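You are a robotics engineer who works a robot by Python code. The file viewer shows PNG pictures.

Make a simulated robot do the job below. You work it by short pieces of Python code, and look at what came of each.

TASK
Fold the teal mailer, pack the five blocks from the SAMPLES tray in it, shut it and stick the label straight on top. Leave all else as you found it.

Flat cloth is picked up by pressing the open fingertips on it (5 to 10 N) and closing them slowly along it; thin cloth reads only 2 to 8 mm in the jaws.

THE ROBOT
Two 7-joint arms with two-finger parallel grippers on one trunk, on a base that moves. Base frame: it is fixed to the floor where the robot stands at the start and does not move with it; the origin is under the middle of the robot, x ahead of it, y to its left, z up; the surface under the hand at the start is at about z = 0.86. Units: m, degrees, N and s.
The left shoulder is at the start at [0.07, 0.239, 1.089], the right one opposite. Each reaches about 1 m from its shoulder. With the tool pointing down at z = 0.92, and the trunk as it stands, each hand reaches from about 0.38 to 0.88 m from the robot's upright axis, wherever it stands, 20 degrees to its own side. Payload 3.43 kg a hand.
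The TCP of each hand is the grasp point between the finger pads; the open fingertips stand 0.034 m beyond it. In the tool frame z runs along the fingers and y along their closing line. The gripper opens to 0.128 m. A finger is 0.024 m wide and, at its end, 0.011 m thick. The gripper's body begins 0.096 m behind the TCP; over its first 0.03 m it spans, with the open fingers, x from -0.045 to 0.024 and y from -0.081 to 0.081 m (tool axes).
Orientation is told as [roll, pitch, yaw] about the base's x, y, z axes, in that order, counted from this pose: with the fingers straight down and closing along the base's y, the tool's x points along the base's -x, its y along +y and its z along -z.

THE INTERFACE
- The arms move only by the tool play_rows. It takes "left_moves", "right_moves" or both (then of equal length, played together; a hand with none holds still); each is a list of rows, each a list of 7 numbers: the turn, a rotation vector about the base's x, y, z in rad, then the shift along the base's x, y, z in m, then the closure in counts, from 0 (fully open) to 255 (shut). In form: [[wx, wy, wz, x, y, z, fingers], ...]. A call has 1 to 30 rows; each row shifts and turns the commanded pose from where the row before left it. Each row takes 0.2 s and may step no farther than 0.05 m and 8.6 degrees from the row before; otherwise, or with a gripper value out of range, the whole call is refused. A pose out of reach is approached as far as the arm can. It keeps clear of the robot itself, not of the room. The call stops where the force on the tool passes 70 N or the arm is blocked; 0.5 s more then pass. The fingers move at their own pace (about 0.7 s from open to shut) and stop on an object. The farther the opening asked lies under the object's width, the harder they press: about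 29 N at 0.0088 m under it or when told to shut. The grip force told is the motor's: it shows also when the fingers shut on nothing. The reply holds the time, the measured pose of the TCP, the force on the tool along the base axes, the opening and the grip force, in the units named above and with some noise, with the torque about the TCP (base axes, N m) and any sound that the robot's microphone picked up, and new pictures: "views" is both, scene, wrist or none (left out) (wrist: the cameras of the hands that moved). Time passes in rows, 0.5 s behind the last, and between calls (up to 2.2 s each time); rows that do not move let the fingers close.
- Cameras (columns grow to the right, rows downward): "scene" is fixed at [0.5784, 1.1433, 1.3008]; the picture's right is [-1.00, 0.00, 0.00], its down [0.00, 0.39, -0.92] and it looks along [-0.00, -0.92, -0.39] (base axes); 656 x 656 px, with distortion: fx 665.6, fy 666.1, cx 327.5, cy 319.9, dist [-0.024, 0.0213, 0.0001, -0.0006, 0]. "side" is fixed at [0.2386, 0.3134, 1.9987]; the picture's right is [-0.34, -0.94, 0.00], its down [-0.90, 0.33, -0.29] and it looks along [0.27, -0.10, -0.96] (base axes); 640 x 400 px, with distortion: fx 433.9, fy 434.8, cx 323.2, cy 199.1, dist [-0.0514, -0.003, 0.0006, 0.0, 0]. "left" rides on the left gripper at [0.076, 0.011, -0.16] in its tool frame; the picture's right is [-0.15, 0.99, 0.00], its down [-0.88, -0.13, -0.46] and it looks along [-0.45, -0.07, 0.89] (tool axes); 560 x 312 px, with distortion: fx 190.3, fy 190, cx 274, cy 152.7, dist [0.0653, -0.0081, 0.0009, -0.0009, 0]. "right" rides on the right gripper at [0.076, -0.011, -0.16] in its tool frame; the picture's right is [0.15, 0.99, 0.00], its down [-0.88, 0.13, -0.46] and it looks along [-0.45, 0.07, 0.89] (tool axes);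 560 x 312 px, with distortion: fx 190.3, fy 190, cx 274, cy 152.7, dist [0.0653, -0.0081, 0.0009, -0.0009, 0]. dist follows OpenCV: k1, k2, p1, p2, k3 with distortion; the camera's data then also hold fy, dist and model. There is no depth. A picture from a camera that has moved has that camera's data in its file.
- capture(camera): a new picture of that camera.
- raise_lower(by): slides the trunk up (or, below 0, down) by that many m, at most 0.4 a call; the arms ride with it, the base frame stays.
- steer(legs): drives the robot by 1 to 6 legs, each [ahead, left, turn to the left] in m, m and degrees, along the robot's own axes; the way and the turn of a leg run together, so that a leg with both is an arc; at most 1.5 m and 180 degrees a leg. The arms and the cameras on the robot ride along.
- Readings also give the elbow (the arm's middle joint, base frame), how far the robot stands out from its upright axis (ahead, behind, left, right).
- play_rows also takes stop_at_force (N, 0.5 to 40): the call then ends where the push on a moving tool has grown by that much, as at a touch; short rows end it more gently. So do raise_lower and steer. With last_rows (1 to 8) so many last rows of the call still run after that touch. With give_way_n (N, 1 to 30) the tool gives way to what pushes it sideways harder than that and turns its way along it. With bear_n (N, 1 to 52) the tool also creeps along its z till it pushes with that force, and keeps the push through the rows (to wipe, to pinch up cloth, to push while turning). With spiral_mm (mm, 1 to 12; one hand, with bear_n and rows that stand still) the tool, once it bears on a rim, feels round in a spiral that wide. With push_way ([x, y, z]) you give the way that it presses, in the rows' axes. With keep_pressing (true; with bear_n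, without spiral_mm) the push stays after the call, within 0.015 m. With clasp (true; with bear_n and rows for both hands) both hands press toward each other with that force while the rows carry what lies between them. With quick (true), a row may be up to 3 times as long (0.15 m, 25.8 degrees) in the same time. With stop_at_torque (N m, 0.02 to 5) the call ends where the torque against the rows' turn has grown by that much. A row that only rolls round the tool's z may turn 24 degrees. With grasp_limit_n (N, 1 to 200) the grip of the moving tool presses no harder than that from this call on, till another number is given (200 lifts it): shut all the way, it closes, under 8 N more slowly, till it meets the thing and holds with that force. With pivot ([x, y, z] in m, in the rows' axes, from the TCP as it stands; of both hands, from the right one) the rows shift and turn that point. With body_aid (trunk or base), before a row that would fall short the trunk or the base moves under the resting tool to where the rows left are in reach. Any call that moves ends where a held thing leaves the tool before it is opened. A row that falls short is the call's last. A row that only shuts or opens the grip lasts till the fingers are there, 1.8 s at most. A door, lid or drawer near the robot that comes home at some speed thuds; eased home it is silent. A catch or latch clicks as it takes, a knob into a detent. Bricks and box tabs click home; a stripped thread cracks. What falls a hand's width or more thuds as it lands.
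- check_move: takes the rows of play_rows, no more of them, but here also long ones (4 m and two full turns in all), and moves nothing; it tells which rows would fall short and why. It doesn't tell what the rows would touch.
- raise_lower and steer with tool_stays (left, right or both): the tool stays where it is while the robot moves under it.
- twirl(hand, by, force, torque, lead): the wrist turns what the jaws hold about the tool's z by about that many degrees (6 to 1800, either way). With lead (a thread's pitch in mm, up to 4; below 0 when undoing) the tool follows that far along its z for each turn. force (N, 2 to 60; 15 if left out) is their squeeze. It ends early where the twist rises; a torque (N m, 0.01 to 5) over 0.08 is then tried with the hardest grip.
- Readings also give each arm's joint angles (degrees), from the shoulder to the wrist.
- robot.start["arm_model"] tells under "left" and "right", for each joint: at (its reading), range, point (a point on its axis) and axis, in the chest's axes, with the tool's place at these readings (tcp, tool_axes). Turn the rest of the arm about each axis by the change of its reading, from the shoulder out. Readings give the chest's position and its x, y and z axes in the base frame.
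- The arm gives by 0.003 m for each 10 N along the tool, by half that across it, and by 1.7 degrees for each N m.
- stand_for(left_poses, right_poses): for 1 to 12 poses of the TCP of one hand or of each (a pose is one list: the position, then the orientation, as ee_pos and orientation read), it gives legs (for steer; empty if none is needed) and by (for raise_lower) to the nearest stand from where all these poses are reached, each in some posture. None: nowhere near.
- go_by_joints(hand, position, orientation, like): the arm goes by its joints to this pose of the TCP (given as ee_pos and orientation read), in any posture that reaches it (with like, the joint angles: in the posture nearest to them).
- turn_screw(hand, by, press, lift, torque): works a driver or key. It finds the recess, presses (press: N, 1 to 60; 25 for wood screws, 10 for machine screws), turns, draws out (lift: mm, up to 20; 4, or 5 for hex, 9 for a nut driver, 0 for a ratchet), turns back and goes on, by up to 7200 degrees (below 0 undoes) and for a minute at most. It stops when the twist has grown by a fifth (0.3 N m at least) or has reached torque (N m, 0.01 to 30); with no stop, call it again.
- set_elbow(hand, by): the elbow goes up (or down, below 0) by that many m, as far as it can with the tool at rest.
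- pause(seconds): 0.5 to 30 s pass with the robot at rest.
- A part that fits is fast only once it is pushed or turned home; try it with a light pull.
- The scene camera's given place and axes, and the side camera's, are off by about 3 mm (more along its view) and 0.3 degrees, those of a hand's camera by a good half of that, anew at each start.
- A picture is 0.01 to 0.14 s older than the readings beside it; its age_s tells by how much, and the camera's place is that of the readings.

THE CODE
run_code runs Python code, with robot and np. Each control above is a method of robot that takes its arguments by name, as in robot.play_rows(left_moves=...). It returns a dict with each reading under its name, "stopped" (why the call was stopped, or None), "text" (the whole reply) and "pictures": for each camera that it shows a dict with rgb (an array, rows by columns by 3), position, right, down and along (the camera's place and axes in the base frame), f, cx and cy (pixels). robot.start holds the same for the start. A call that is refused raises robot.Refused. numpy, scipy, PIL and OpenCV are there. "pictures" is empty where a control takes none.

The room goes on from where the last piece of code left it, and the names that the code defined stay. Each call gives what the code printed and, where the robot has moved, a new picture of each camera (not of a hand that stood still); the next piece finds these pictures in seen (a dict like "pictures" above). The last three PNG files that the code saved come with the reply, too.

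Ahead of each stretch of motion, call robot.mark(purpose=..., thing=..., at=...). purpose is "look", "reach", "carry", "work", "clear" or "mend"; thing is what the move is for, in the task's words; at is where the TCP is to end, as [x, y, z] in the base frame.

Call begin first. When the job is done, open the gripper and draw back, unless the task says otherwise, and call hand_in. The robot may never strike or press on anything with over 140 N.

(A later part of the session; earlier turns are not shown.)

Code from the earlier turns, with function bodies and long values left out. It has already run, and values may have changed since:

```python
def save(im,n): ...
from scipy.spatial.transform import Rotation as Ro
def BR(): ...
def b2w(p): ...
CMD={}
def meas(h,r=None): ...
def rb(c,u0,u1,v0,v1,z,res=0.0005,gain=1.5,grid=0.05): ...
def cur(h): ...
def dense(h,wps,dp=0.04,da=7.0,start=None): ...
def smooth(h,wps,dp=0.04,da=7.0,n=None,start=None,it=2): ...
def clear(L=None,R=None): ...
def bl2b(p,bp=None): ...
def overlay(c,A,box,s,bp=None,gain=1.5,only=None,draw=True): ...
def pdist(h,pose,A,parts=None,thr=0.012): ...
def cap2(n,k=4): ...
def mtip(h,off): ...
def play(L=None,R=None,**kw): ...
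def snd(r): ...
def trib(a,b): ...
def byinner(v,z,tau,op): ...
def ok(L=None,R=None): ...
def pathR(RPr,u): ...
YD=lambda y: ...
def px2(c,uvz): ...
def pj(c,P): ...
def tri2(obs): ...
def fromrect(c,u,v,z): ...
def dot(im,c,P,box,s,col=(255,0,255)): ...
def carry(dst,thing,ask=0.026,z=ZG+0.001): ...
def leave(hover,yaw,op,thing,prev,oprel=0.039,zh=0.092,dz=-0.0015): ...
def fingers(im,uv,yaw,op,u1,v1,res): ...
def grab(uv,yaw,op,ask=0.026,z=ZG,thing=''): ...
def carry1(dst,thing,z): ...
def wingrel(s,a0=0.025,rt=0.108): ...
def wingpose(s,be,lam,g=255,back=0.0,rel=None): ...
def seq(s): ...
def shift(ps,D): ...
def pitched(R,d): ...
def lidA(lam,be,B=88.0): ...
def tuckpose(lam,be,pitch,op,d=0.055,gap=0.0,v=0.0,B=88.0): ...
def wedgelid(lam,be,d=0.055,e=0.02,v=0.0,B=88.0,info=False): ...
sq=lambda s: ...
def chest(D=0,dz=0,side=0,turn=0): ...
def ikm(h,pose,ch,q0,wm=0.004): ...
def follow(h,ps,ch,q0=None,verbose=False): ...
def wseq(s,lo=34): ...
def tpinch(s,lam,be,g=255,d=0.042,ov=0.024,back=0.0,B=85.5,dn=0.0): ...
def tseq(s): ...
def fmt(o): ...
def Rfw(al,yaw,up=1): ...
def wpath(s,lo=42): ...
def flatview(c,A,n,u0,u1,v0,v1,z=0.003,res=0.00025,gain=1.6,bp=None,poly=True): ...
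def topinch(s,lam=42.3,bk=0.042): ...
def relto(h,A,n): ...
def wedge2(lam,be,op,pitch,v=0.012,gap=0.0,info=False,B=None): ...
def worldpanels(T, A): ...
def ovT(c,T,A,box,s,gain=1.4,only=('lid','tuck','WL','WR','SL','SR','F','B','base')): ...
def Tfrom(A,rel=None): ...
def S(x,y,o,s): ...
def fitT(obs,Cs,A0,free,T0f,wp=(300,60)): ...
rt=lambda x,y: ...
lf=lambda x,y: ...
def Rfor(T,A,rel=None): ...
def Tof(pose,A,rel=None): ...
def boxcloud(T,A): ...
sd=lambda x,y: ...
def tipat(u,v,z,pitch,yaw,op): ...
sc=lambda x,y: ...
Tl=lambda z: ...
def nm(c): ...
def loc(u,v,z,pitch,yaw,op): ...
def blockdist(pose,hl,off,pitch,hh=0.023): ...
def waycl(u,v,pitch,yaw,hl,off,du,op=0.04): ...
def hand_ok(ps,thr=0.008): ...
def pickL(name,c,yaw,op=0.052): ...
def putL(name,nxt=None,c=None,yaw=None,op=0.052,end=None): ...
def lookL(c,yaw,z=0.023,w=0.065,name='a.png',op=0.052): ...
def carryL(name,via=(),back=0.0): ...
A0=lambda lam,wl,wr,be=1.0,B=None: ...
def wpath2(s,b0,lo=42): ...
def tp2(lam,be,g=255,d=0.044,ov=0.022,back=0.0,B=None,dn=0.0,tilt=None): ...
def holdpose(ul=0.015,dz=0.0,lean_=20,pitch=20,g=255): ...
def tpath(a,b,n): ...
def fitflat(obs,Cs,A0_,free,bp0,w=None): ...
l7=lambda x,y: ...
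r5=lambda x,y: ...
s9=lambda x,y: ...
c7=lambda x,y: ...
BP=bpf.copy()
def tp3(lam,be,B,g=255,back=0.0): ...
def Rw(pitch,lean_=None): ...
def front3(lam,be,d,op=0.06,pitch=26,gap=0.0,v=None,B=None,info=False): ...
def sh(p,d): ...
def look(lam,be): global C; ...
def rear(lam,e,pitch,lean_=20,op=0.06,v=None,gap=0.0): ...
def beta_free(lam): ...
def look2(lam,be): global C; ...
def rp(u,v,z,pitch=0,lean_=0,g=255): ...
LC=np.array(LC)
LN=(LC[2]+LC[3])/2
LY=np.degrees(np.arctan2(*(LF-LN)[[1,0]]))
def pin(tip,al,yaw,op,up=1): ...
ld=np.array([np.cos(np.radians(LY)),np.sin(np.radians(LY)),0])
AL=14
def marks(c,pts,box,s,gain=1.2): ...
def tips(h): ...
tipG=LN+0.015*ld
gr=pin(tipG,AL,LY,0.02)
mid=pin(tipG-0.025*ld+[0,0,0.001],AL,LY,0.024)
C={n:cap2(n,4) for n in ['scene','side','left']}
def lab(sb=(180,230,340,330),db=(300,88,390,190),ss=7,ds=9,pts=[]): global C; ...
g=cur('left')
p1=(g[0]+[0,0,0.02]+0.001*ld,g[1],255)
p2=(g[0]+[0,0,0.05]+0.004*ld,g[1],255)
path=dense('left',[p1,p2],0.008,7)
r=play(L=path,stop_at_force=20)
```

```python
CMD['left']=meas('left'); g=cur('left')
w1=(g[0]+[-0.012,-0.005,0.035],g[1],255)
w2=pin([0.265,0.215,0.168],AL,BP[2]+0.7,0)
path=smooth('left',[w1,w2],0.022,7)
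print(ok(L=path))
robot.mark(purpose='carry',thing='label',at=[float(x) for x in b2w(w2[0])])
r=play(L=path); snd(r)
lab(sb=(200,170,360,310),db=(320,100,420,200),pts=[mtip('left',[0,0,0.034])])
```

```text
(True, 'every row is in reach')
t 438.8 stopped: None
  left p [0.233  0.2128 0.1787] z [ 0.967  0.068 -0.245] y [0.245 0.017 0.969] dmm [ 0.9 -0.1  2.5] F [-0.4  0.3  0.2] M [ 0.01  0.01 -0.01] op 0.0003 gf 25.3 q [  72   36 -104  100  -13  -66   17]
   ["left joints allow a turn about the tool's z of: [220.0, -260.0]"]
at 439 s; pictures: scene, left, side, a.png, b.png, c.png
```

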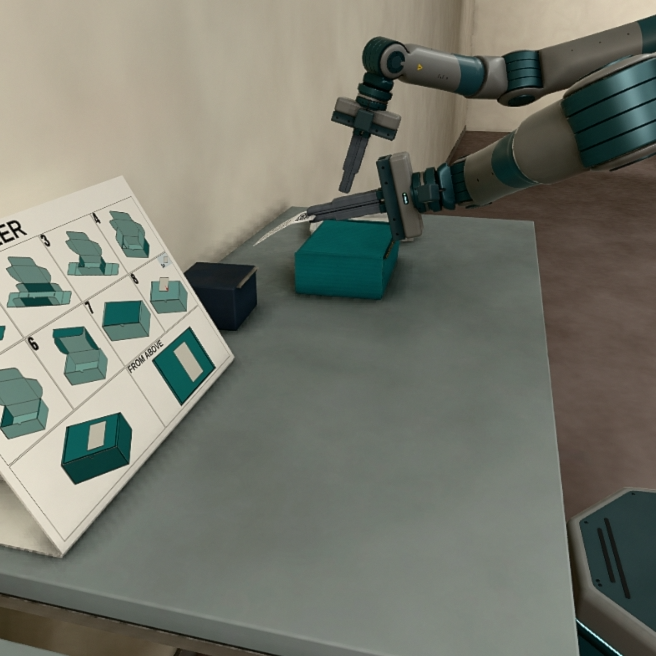

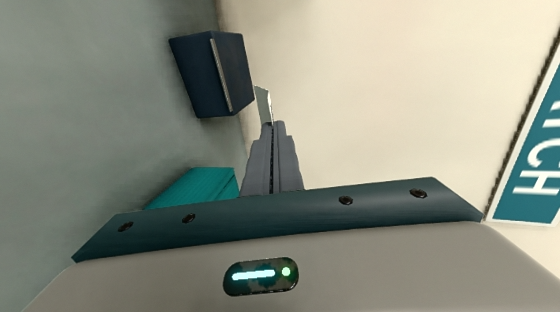

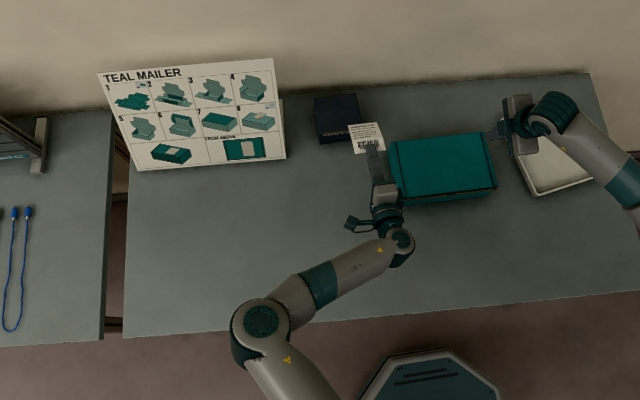

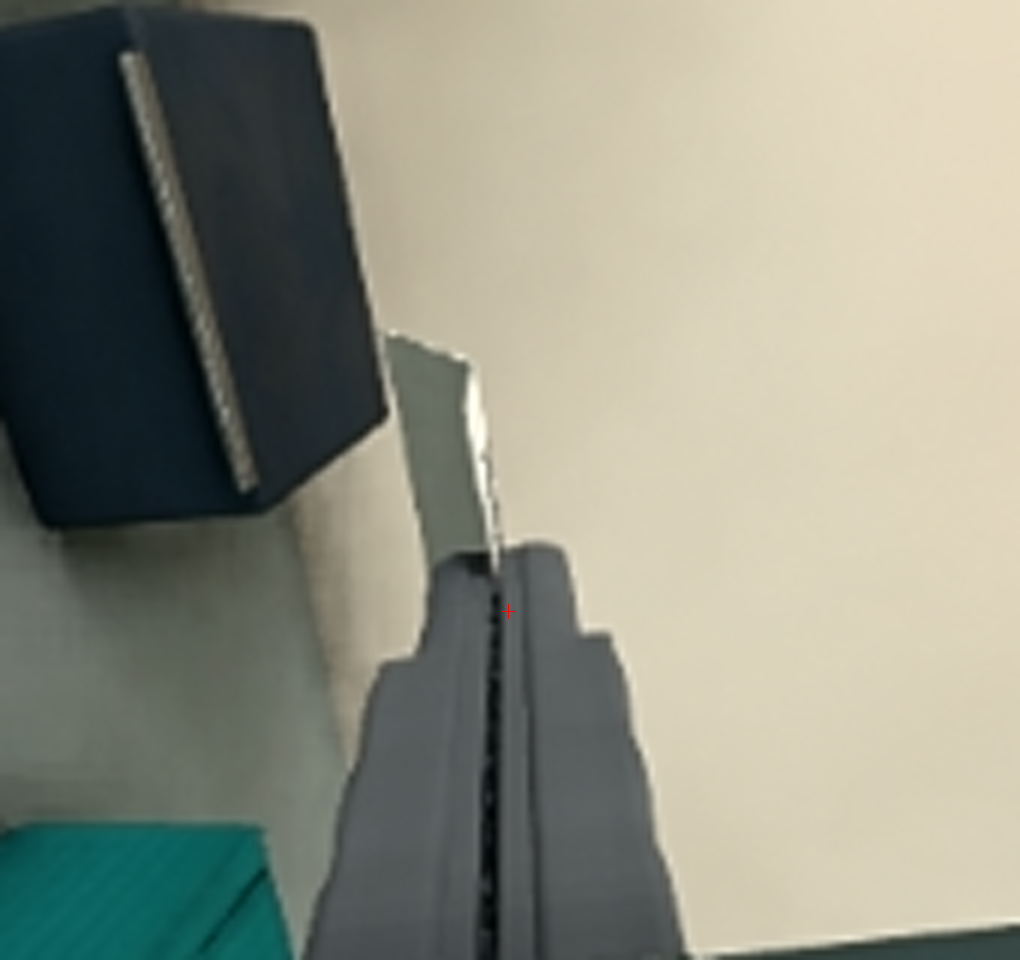

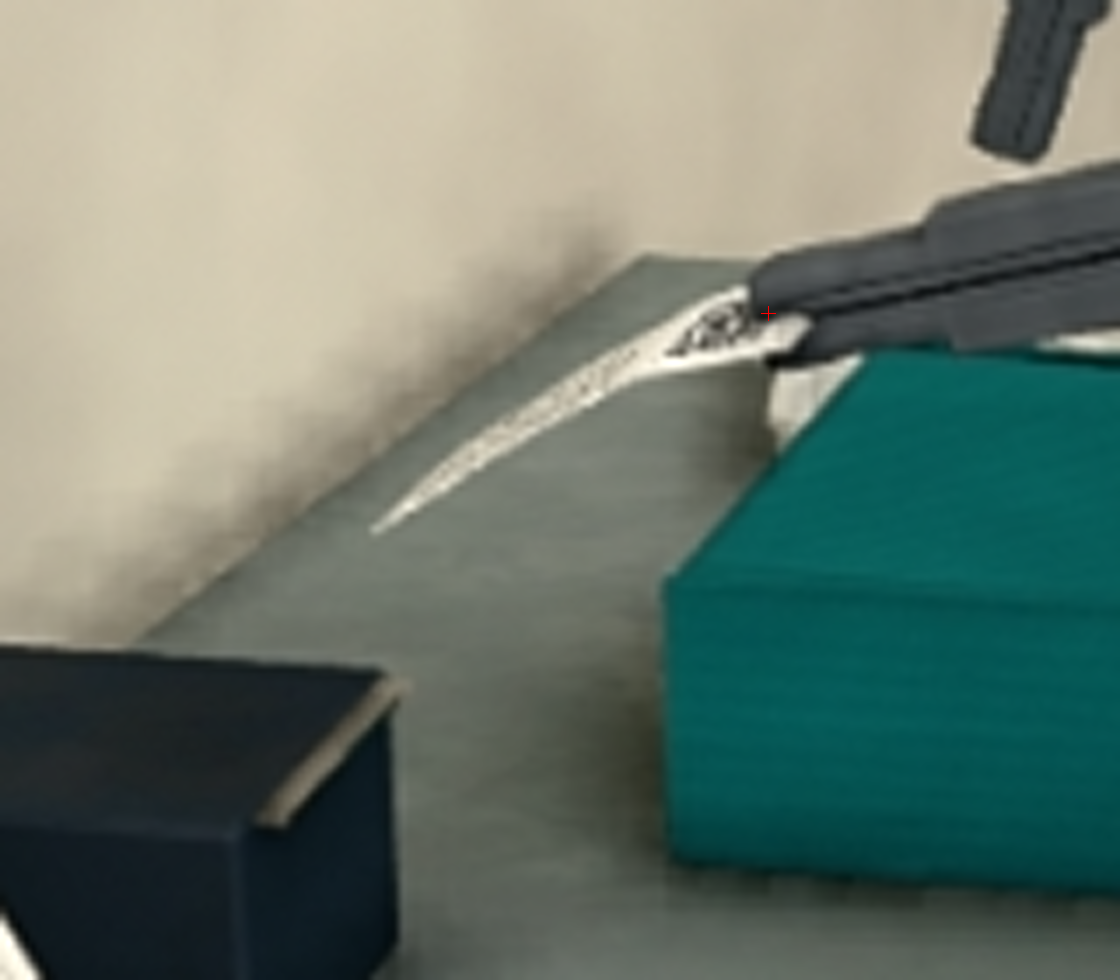

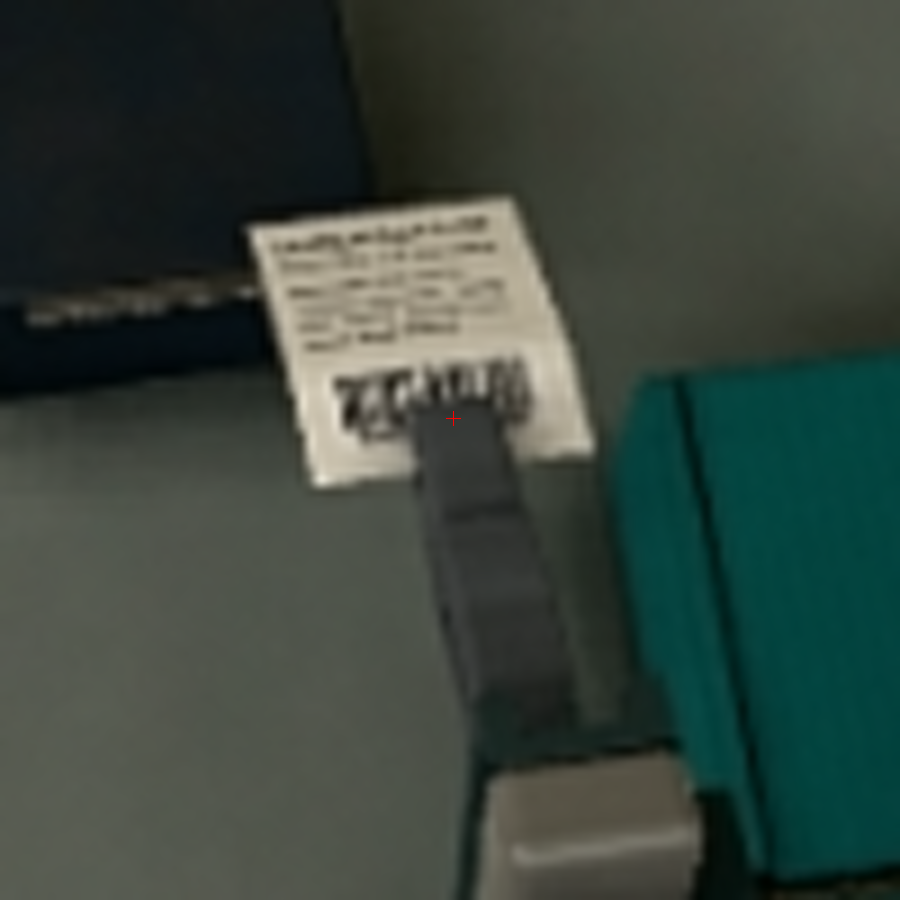

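```python
fl=tri2([(C['scene'],S(370,535,(200,170),7)),(C['side'],S(246,227,(320,100),9)),(C['left'],S(385,332,(190,30),6))]); print(fl)
def onz(c,uv,z):
    from scipy.optimize import least_squares as ls
    s=ls(lambda x:px2(c,[x[0],x[1],z])-uv,[0.25,0.1]); return np.r_[s.x,z]
tp=mtip('left',[0,0,0.034]); print('tip',tp.round(4))
zf=fl[0][2]; zn=tp[2]+0.0035
q=[onz(C['side'],S(*a,(320,100),9),z) for a,z in [((246,227),zf),((513,195),zf),((595,455),zn),((312,488),zn)]]
print(np.array(q).round(4))
an=lambda a,b:np.degrees(np.arctan2((b-a)[1],(b-a)[0]))
print('far edge',an(q[1],q[0])-90,'near edge',an(q[2],q[3])-90,'left',an(q[3],q[0]),'right',an(q[2],q[1]))
pm,Rm_=meas('left'); print('tool yaw',an(np.zeros(3),(BR().T@Rm_)[:,0])-90, (BR().T@Rm_).round(3))
C['right']=cap2('right',4)
im=rb(C['side'],0.14,0.38,-0.15,0.27,0.079,res=0.0004,gain=2.0,grid=0.05); save(im,'a.png')
save(overlay(C['right'],A0(-0.5,88,88,90),(230,60,420,220),6,only=['lid','F'],gain=1.8),'b.png')
```

```text
(array([0.3504, 0.2604, 0.1228]), array([0.0006, 0.0008, 0.0012]))
tip [0.2659 0.2151 0.1704]
[[0.3499 0.2611 0.1228]
 [0.3546 0.1834 0.1228]
 [0.2511 0.1787 0.1739]
 [0.247  0.2552 0.1739]]
far edge 3.483783460706988 near edge 3.08542061310564 left 3.2638344542418216 right 2.607513773086852
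tool yaw 4.004437548081725 [[-0.07   0.245  0.967]
 [ 0.998  0.017  0.068]
 [-0.     0.969 -0.245]]
at 439 s; pictures: a.png, b.png
```

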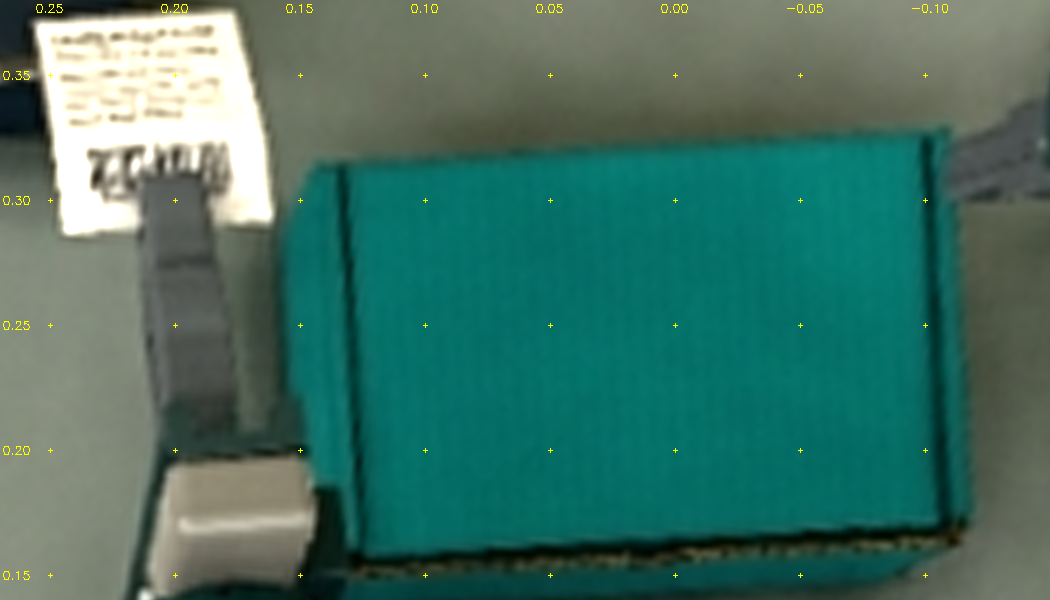

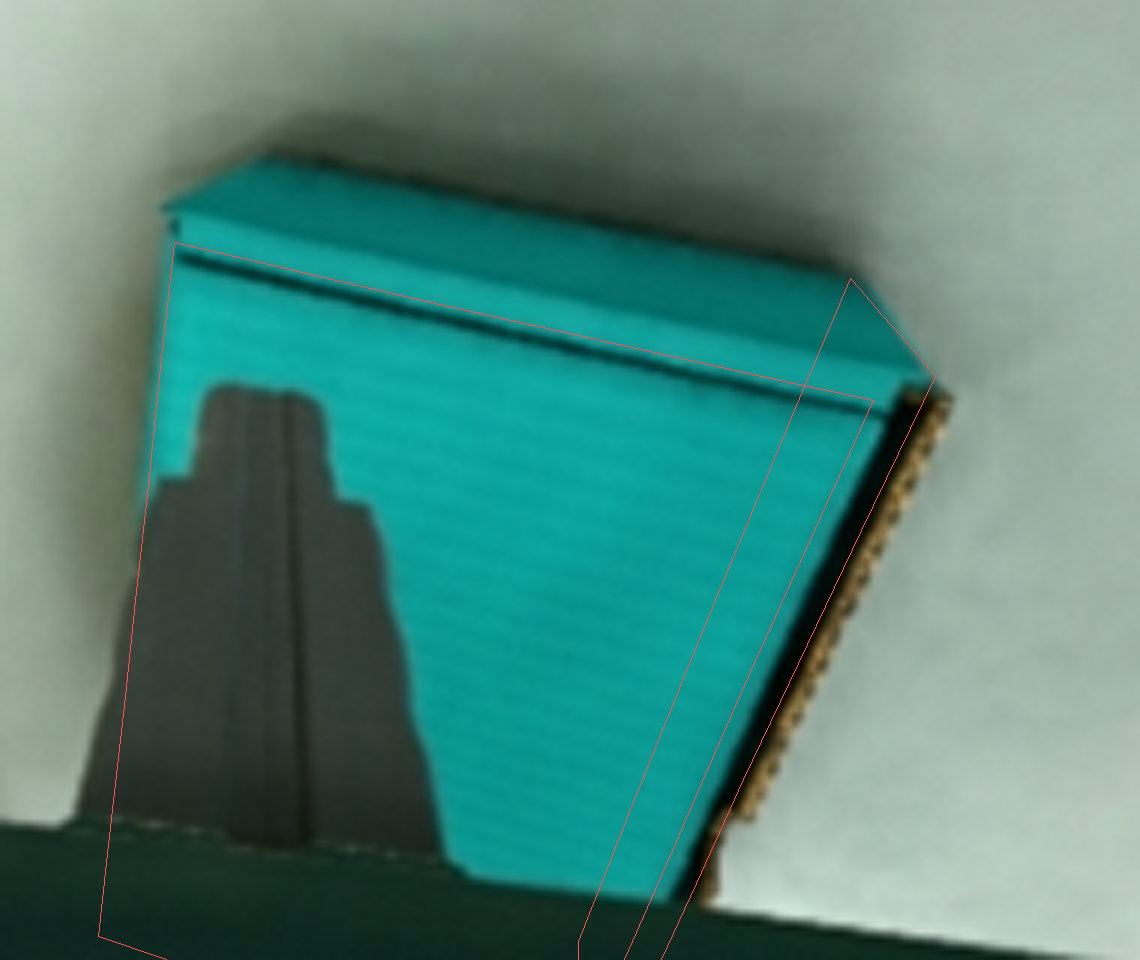

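```python
BP=np.array([0.242,0.011,3.05])
CMD['left']=meas('left')
YT=BP[2]+0.6
def lp(u,v,z,op=0,al=AL): return pin(bl2b([u,v,z]),al,YT,op)
pre=lp(-0.029,-0.0215,0.137)
path=smooth('left',[lp(-0.022,0.06,0.160),pre],0.03,7)
print(ok(L=path)); clear(L=path); print([pdist('left',p,A0(-0.5,88,88,90)) for p in path])
robot.mark(purpose='carry',thing='label',at=[float(x) for x in b2w(pre[0])])
r=play(L=path+[path[-1]]); snd(r)
def lab2(z=0.079,pts=[]):
    global C
    C={n:cap2(n,4) for n in ['scene','side','left','right']}
    save(rb(C['side'],0.14,0.36,-0.14,0.17,z,res=0.0003,gain=1.4,grid=0.05),'a.png')
    save(marks(C['scene'],pts,(285,180,425,305),7),'b.png')
    save(np.hstack([marks(C['left'],pts,(190,30,330,190),5,1.0),marks(C['right'],pts,(230,60,420,220),5,1.2)]),'c.png')
tgt=[bl2b([u,v,0.0785]) for u,v in [(0.0575,0.0185),(0.0575,-0.0585),(-0.0575,-0.0585),(-0.0575,0.0185)]]
lab2(pts=tgt); print(mtip('left',[0,0,0.034]).round(4),bl2b([-0.029,-0.0215,0.137]))
```

```text
(True, 'every row is in reach')
hand-hand (0.054, 'body') row 7 lowest body {'left': np.float64(0.09), 'right': np.float64(0.249)}
[{}, {}, {}, {}, {}, {}, {}, {}]
t 441.8 stopped: None
  left p [ 0.1805 -0.0126  0.1456] z [ 0.97   0.061 -0.237] y [0.236 0.013 0.972] dmm [-0.8  1.5  0.4] F [-0.3  0.   0.8] M [ 0.02  0.02 -0.01] op 0.0003 gf 24.6 q [  66   10 -103   94  -13  -86   14]
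   ["left joints allow a turn about the tool's z of: [230.0, -210.0]"]
[ 0.2134 -0.0105  0.1375] [ 0.21418504 -0.01201256  0.137     ]
at 442 s; pictures: scene, left, side, a.png, b.png, c.png
```

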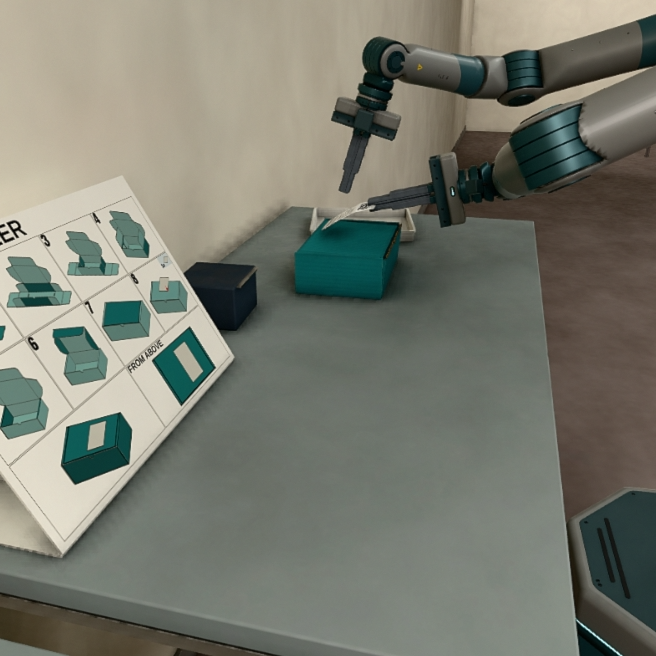

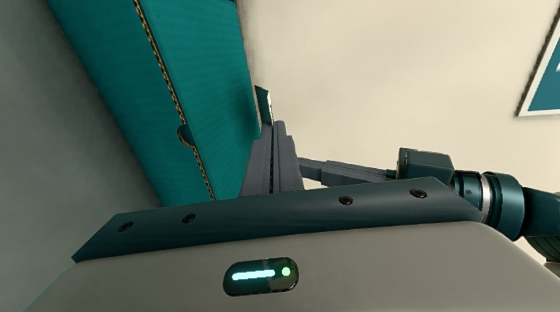

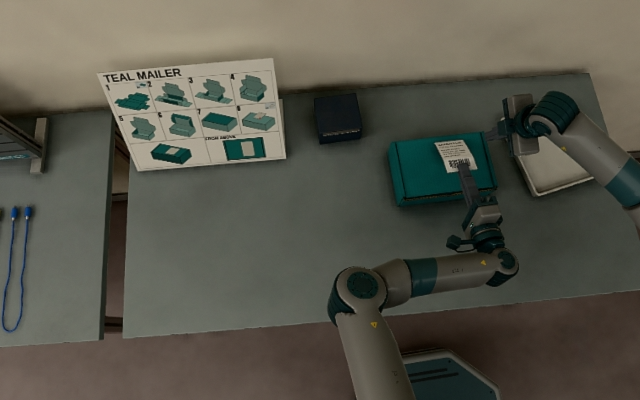

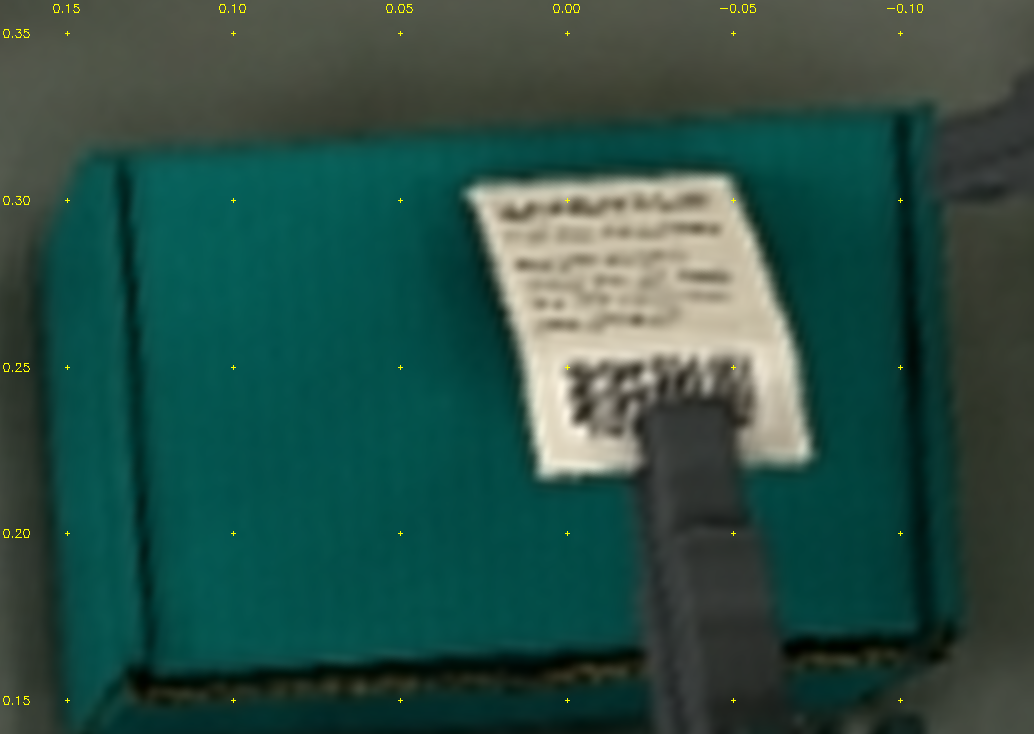

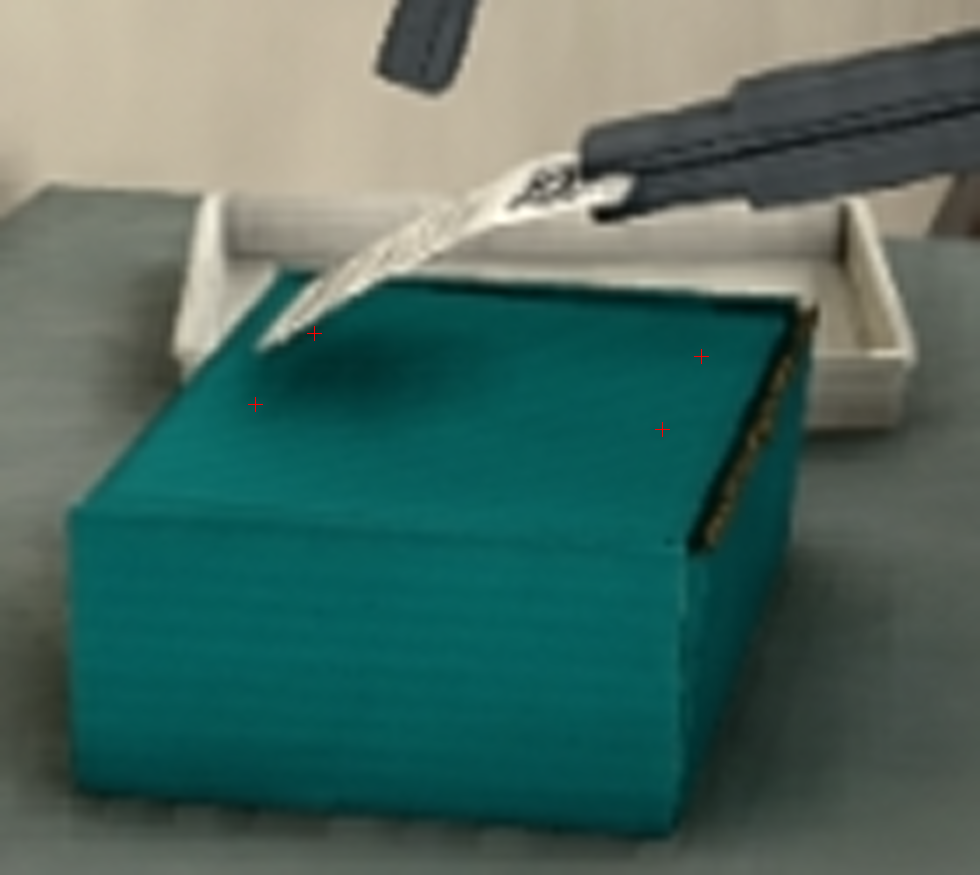

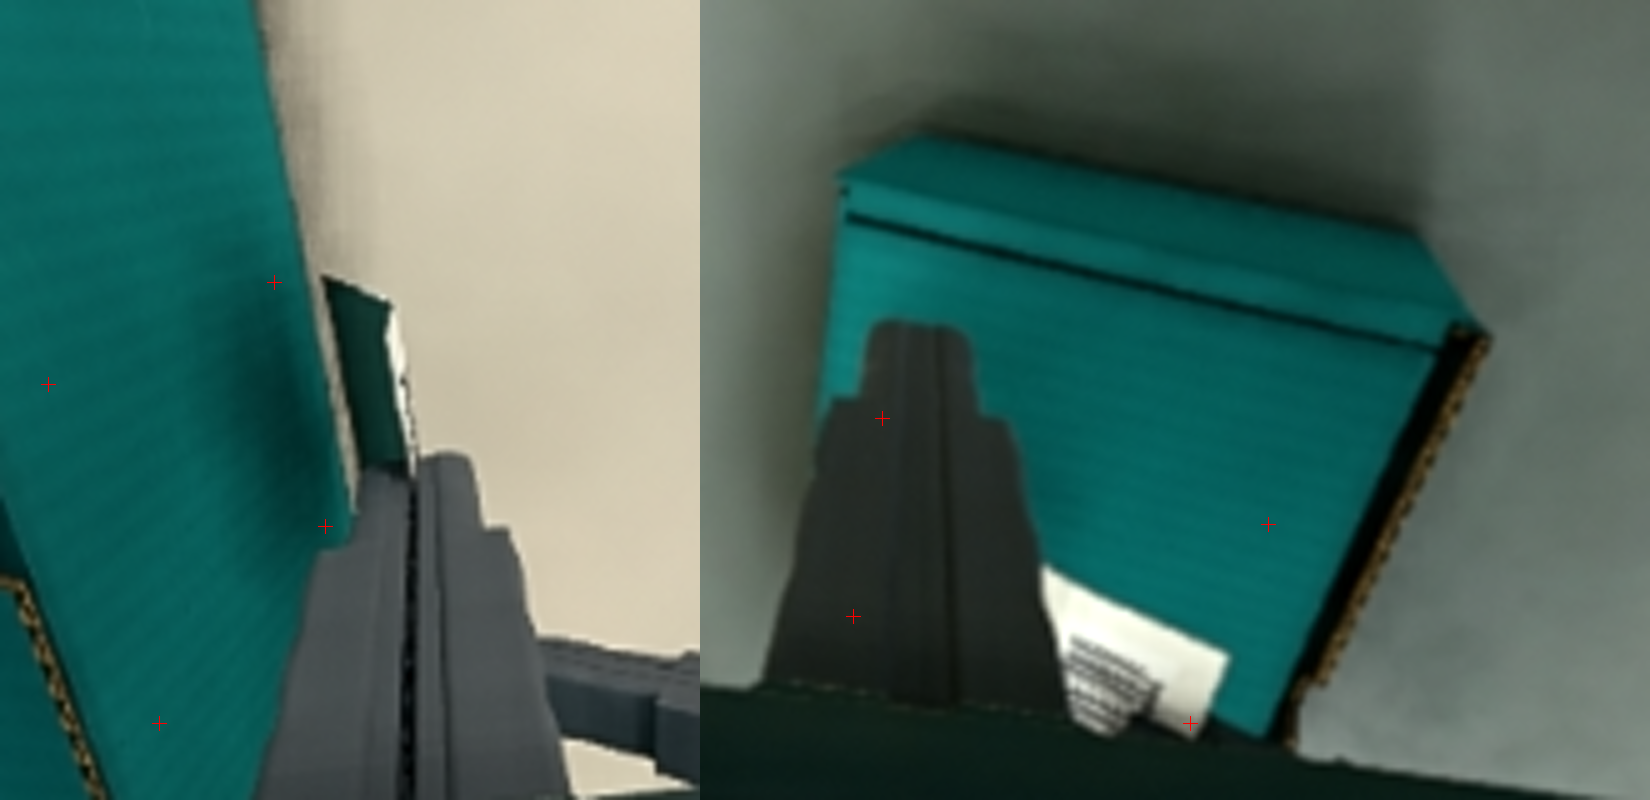

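```python
CMD['left']=meas('left')
tp=mtip('left',[0,0,0.034]); Rz=Ro.from_euler('z',-BP[2],degrees=True).as_matrix(); tl=Rz@(tp-[BP[0],BP[1],0]); print(tl)
u0=tl[0]-0.0015; v0=tl[1]
Rc=cur('left')[1]
def lq(u,v,z,g=255): return (bl2b([u,v,z])-0.034*Rc[:,2],Rc,g)
wps=[lq(u0,v0,0.1265)]
for h in (0.040,0.032,0.024,0.0165):
    x=np.sqrt(0.0989**2-h**2); wps.append(lq(u0+0.0867-x,v0,0.0785+h))
path=dense('left',wps,0.007,7)
robot.mark(purpose='carry',thing='label',at=[float(x) for x in b2w(wps[-1][0])])
r=play(L=path,stop_at_force=5); snd(r)
lab2(pts=tgt); print(mtip('left',[0,0,0.034]).round(4))
```

```text
[-0.02967074 -0.01994775  0.13754752]
t 444.3 stopped: None
  left p [ 0.1692 -0.0141  0.1019] z [ 0.97   0.061 -0.237] y [0.236 0.013 0.972] dmm [ 1.  -0.9 -1.2] F [-0.3 -0.8  0.3] M [ 0.05 -0.01 -0.02] op 0.0003 gf 24.4 q [  61   10 -105   90  -17  -85   16]
   ["left joints allow a turn about the tool's z of: [220.0, -210.0]"]
[ 0.2021 -0.0121  0.0938]
at 444 s; pictures: scene, left, side, a.png, b.png, c.png
```

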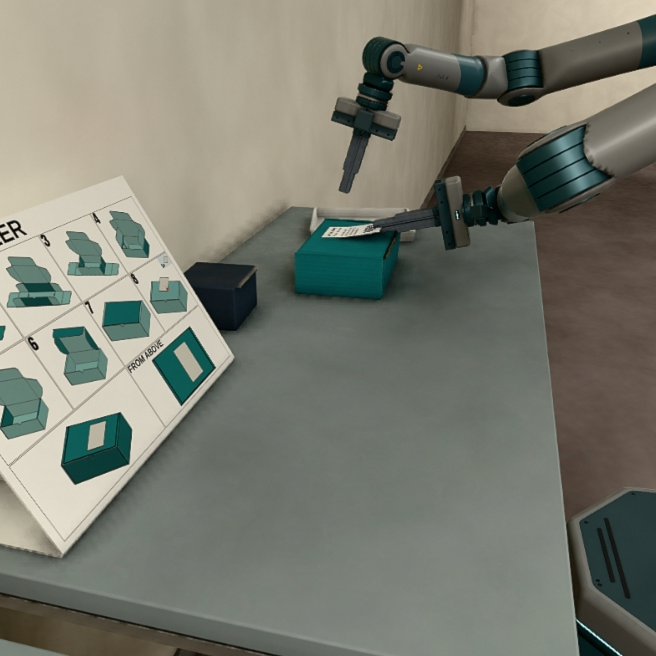

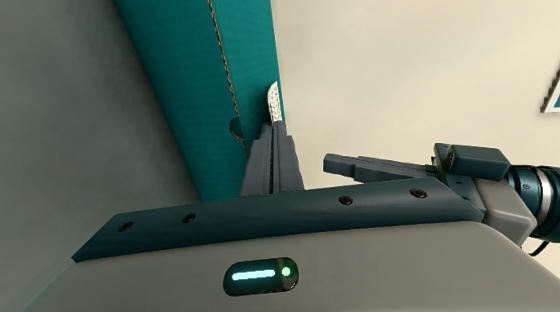

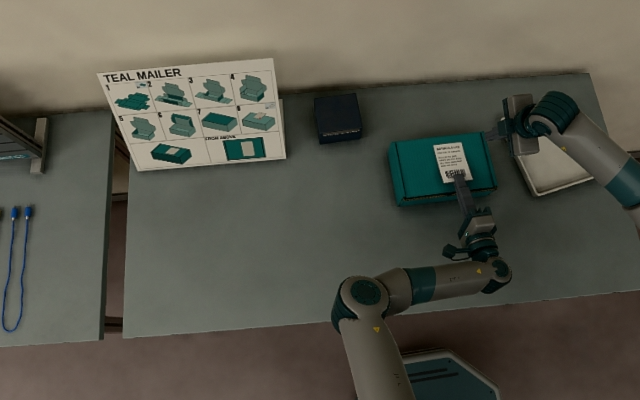

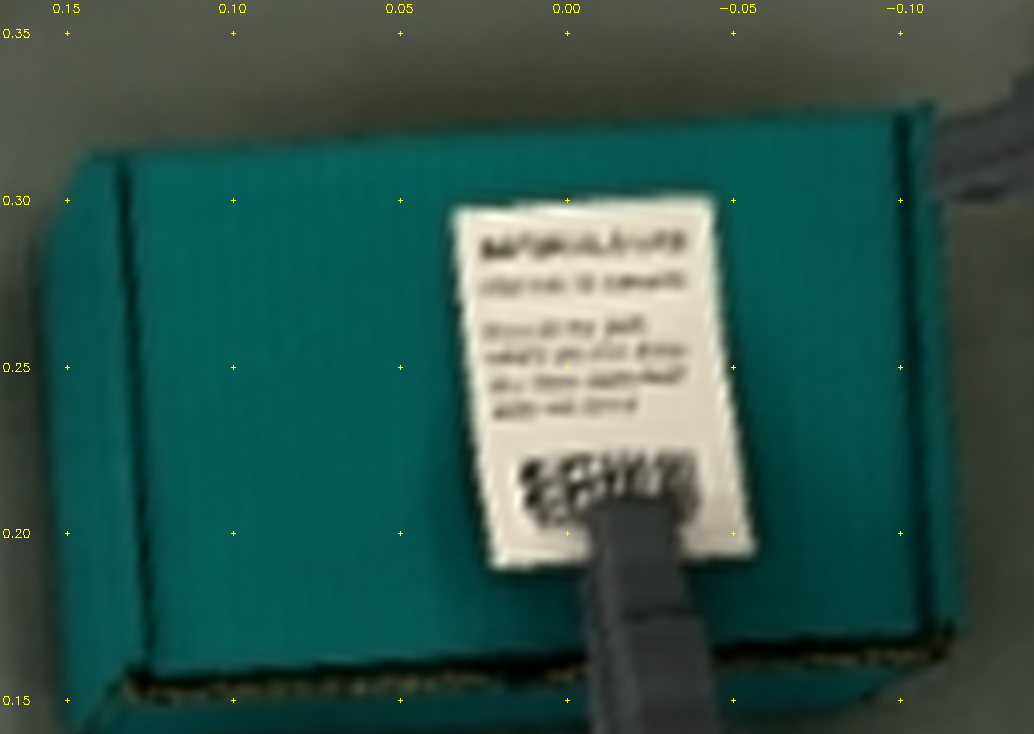

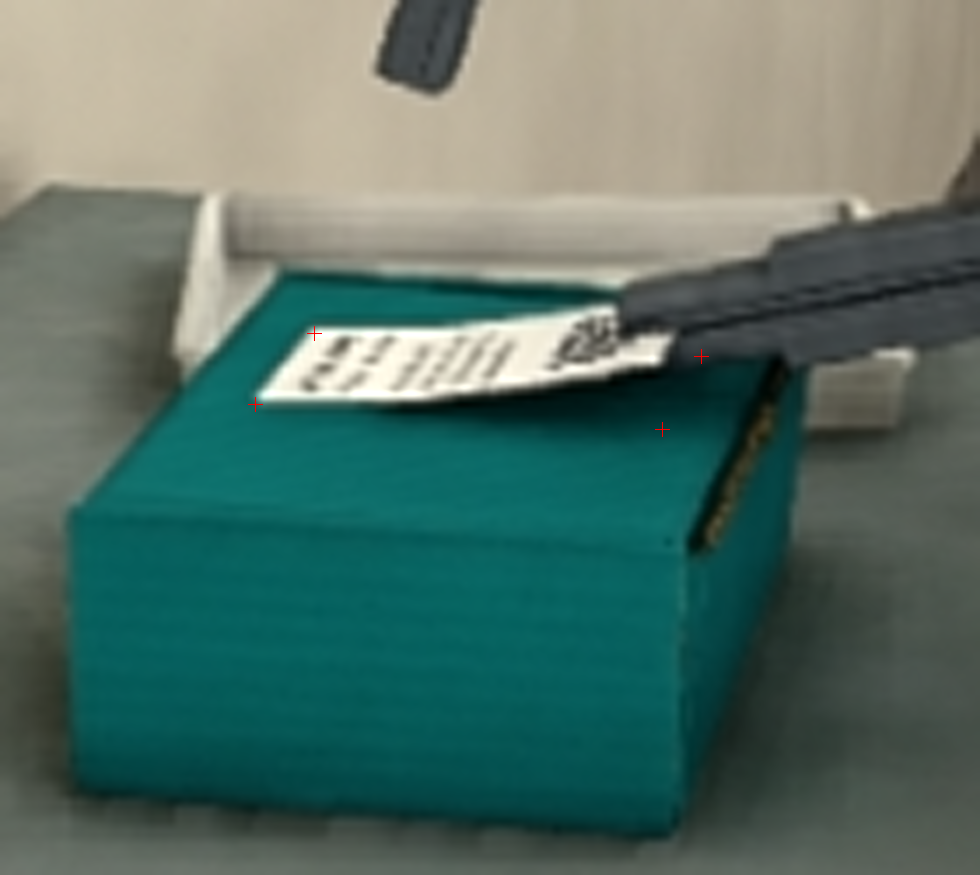

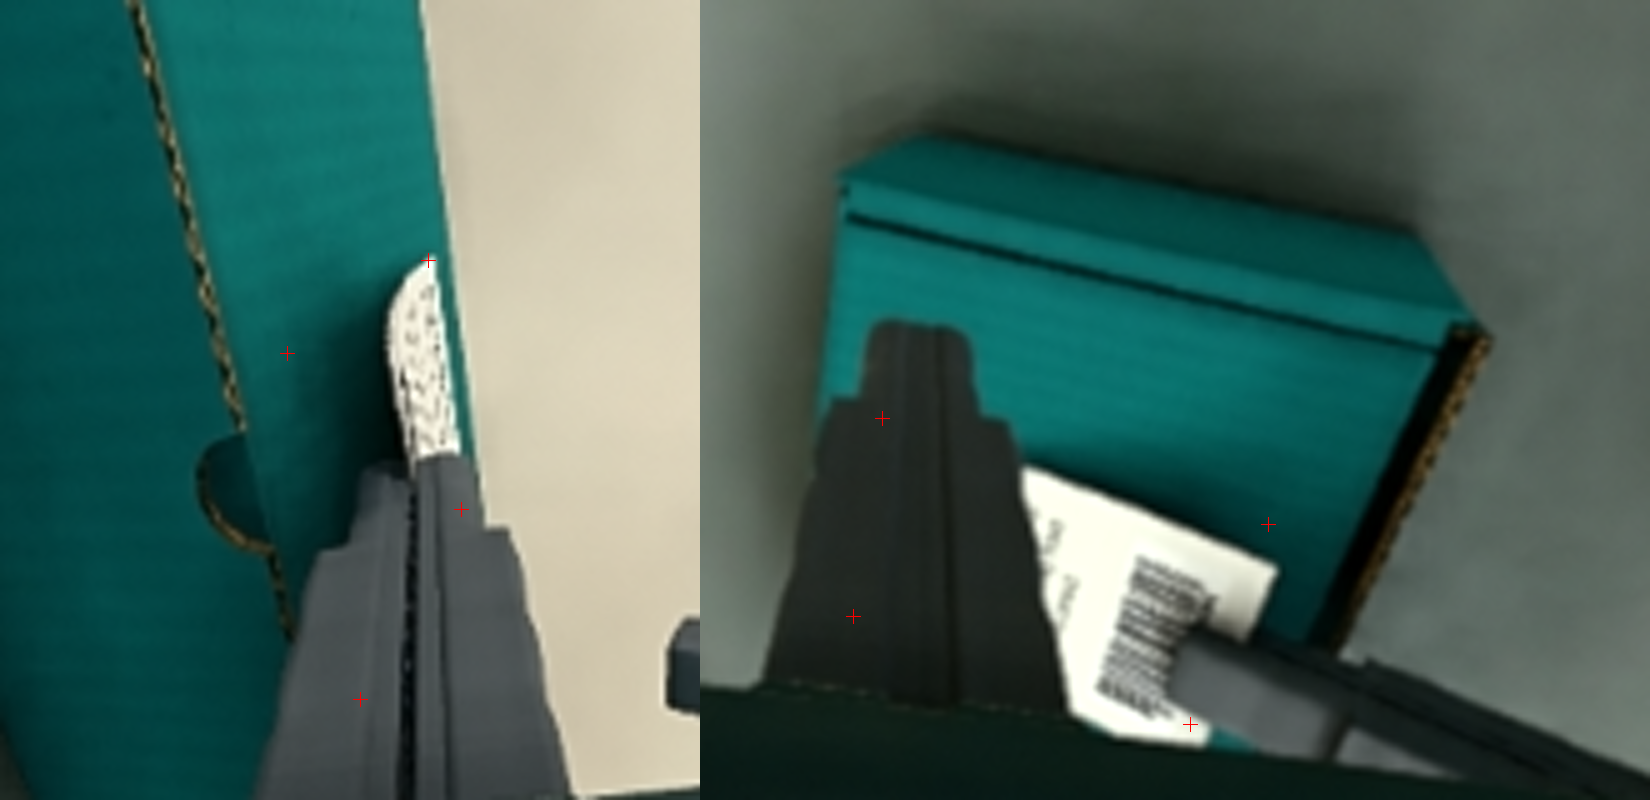

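```python
CMD['right']=meas('right')
PT=16
def dab(u,z,v=-0.0195,pitch=PT):
    R=Rw(pitch,0); k=R@np.array([0,0.010,0.034]); return (bl2b([u,v,z])-k,R,255)
print((Rw(PT,0)@np.array([0,0.010,0.034])).round(4))
above=dab(0.050,0.088)
path=smooth('right',[dab(0.046,0.118,v=-0.03),above],0.018,6)
print(ok(R=path+[dab(0.05,0.075)]),fmt(follow('right',path,chest()))); clear(R=path)
robot.mark(purpose='reach',thing='label',at=[float(x) for x in b2w(above[0])])
r=play(R=path+[path[-1]]); 
print(mtip('right',[0,0.010,0.034]).round(4),bl2b([0.05,-0.0195,0.088]))
lab2(pts=tgt+[mtip('right',[0,0.010,0.034])])
```

```text
[-0.0002 -0.     -0.0354]
(True, 'every row is in reach') [(29, 6), (30, 6), (31, 6), (30, 2), (27, 2), (25, 2), (24, 2)]
hand-hand (0.073, 'tip+') row 6 lowest body {'left': np.float64(0.047), 'right': np.float64(0.193)}
t 447.1 stopped: None
  right p [ 0.2898 -0.0058  0.1263] z [ 0.279  0.012 -0.96 ] y [-0.959 -0.047 -0.279] dmm [-3.4  0.   2.9] F [0.8 0.9 0.4] M [ 0.   -0.01 -0.04] op 0.0001 gf 19.7 q [  71    3  -67   46 -130   79  132]
   ["right joints allow a turn about the tool's z of: [50.0, -310.0]"]
[ 0.2897 -0.0058  0.0909] [ 0.29296672 -0.00581201  0.088     ]
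at 447 s; pictures: scene, right, side, a.png, b.png, c.png
```

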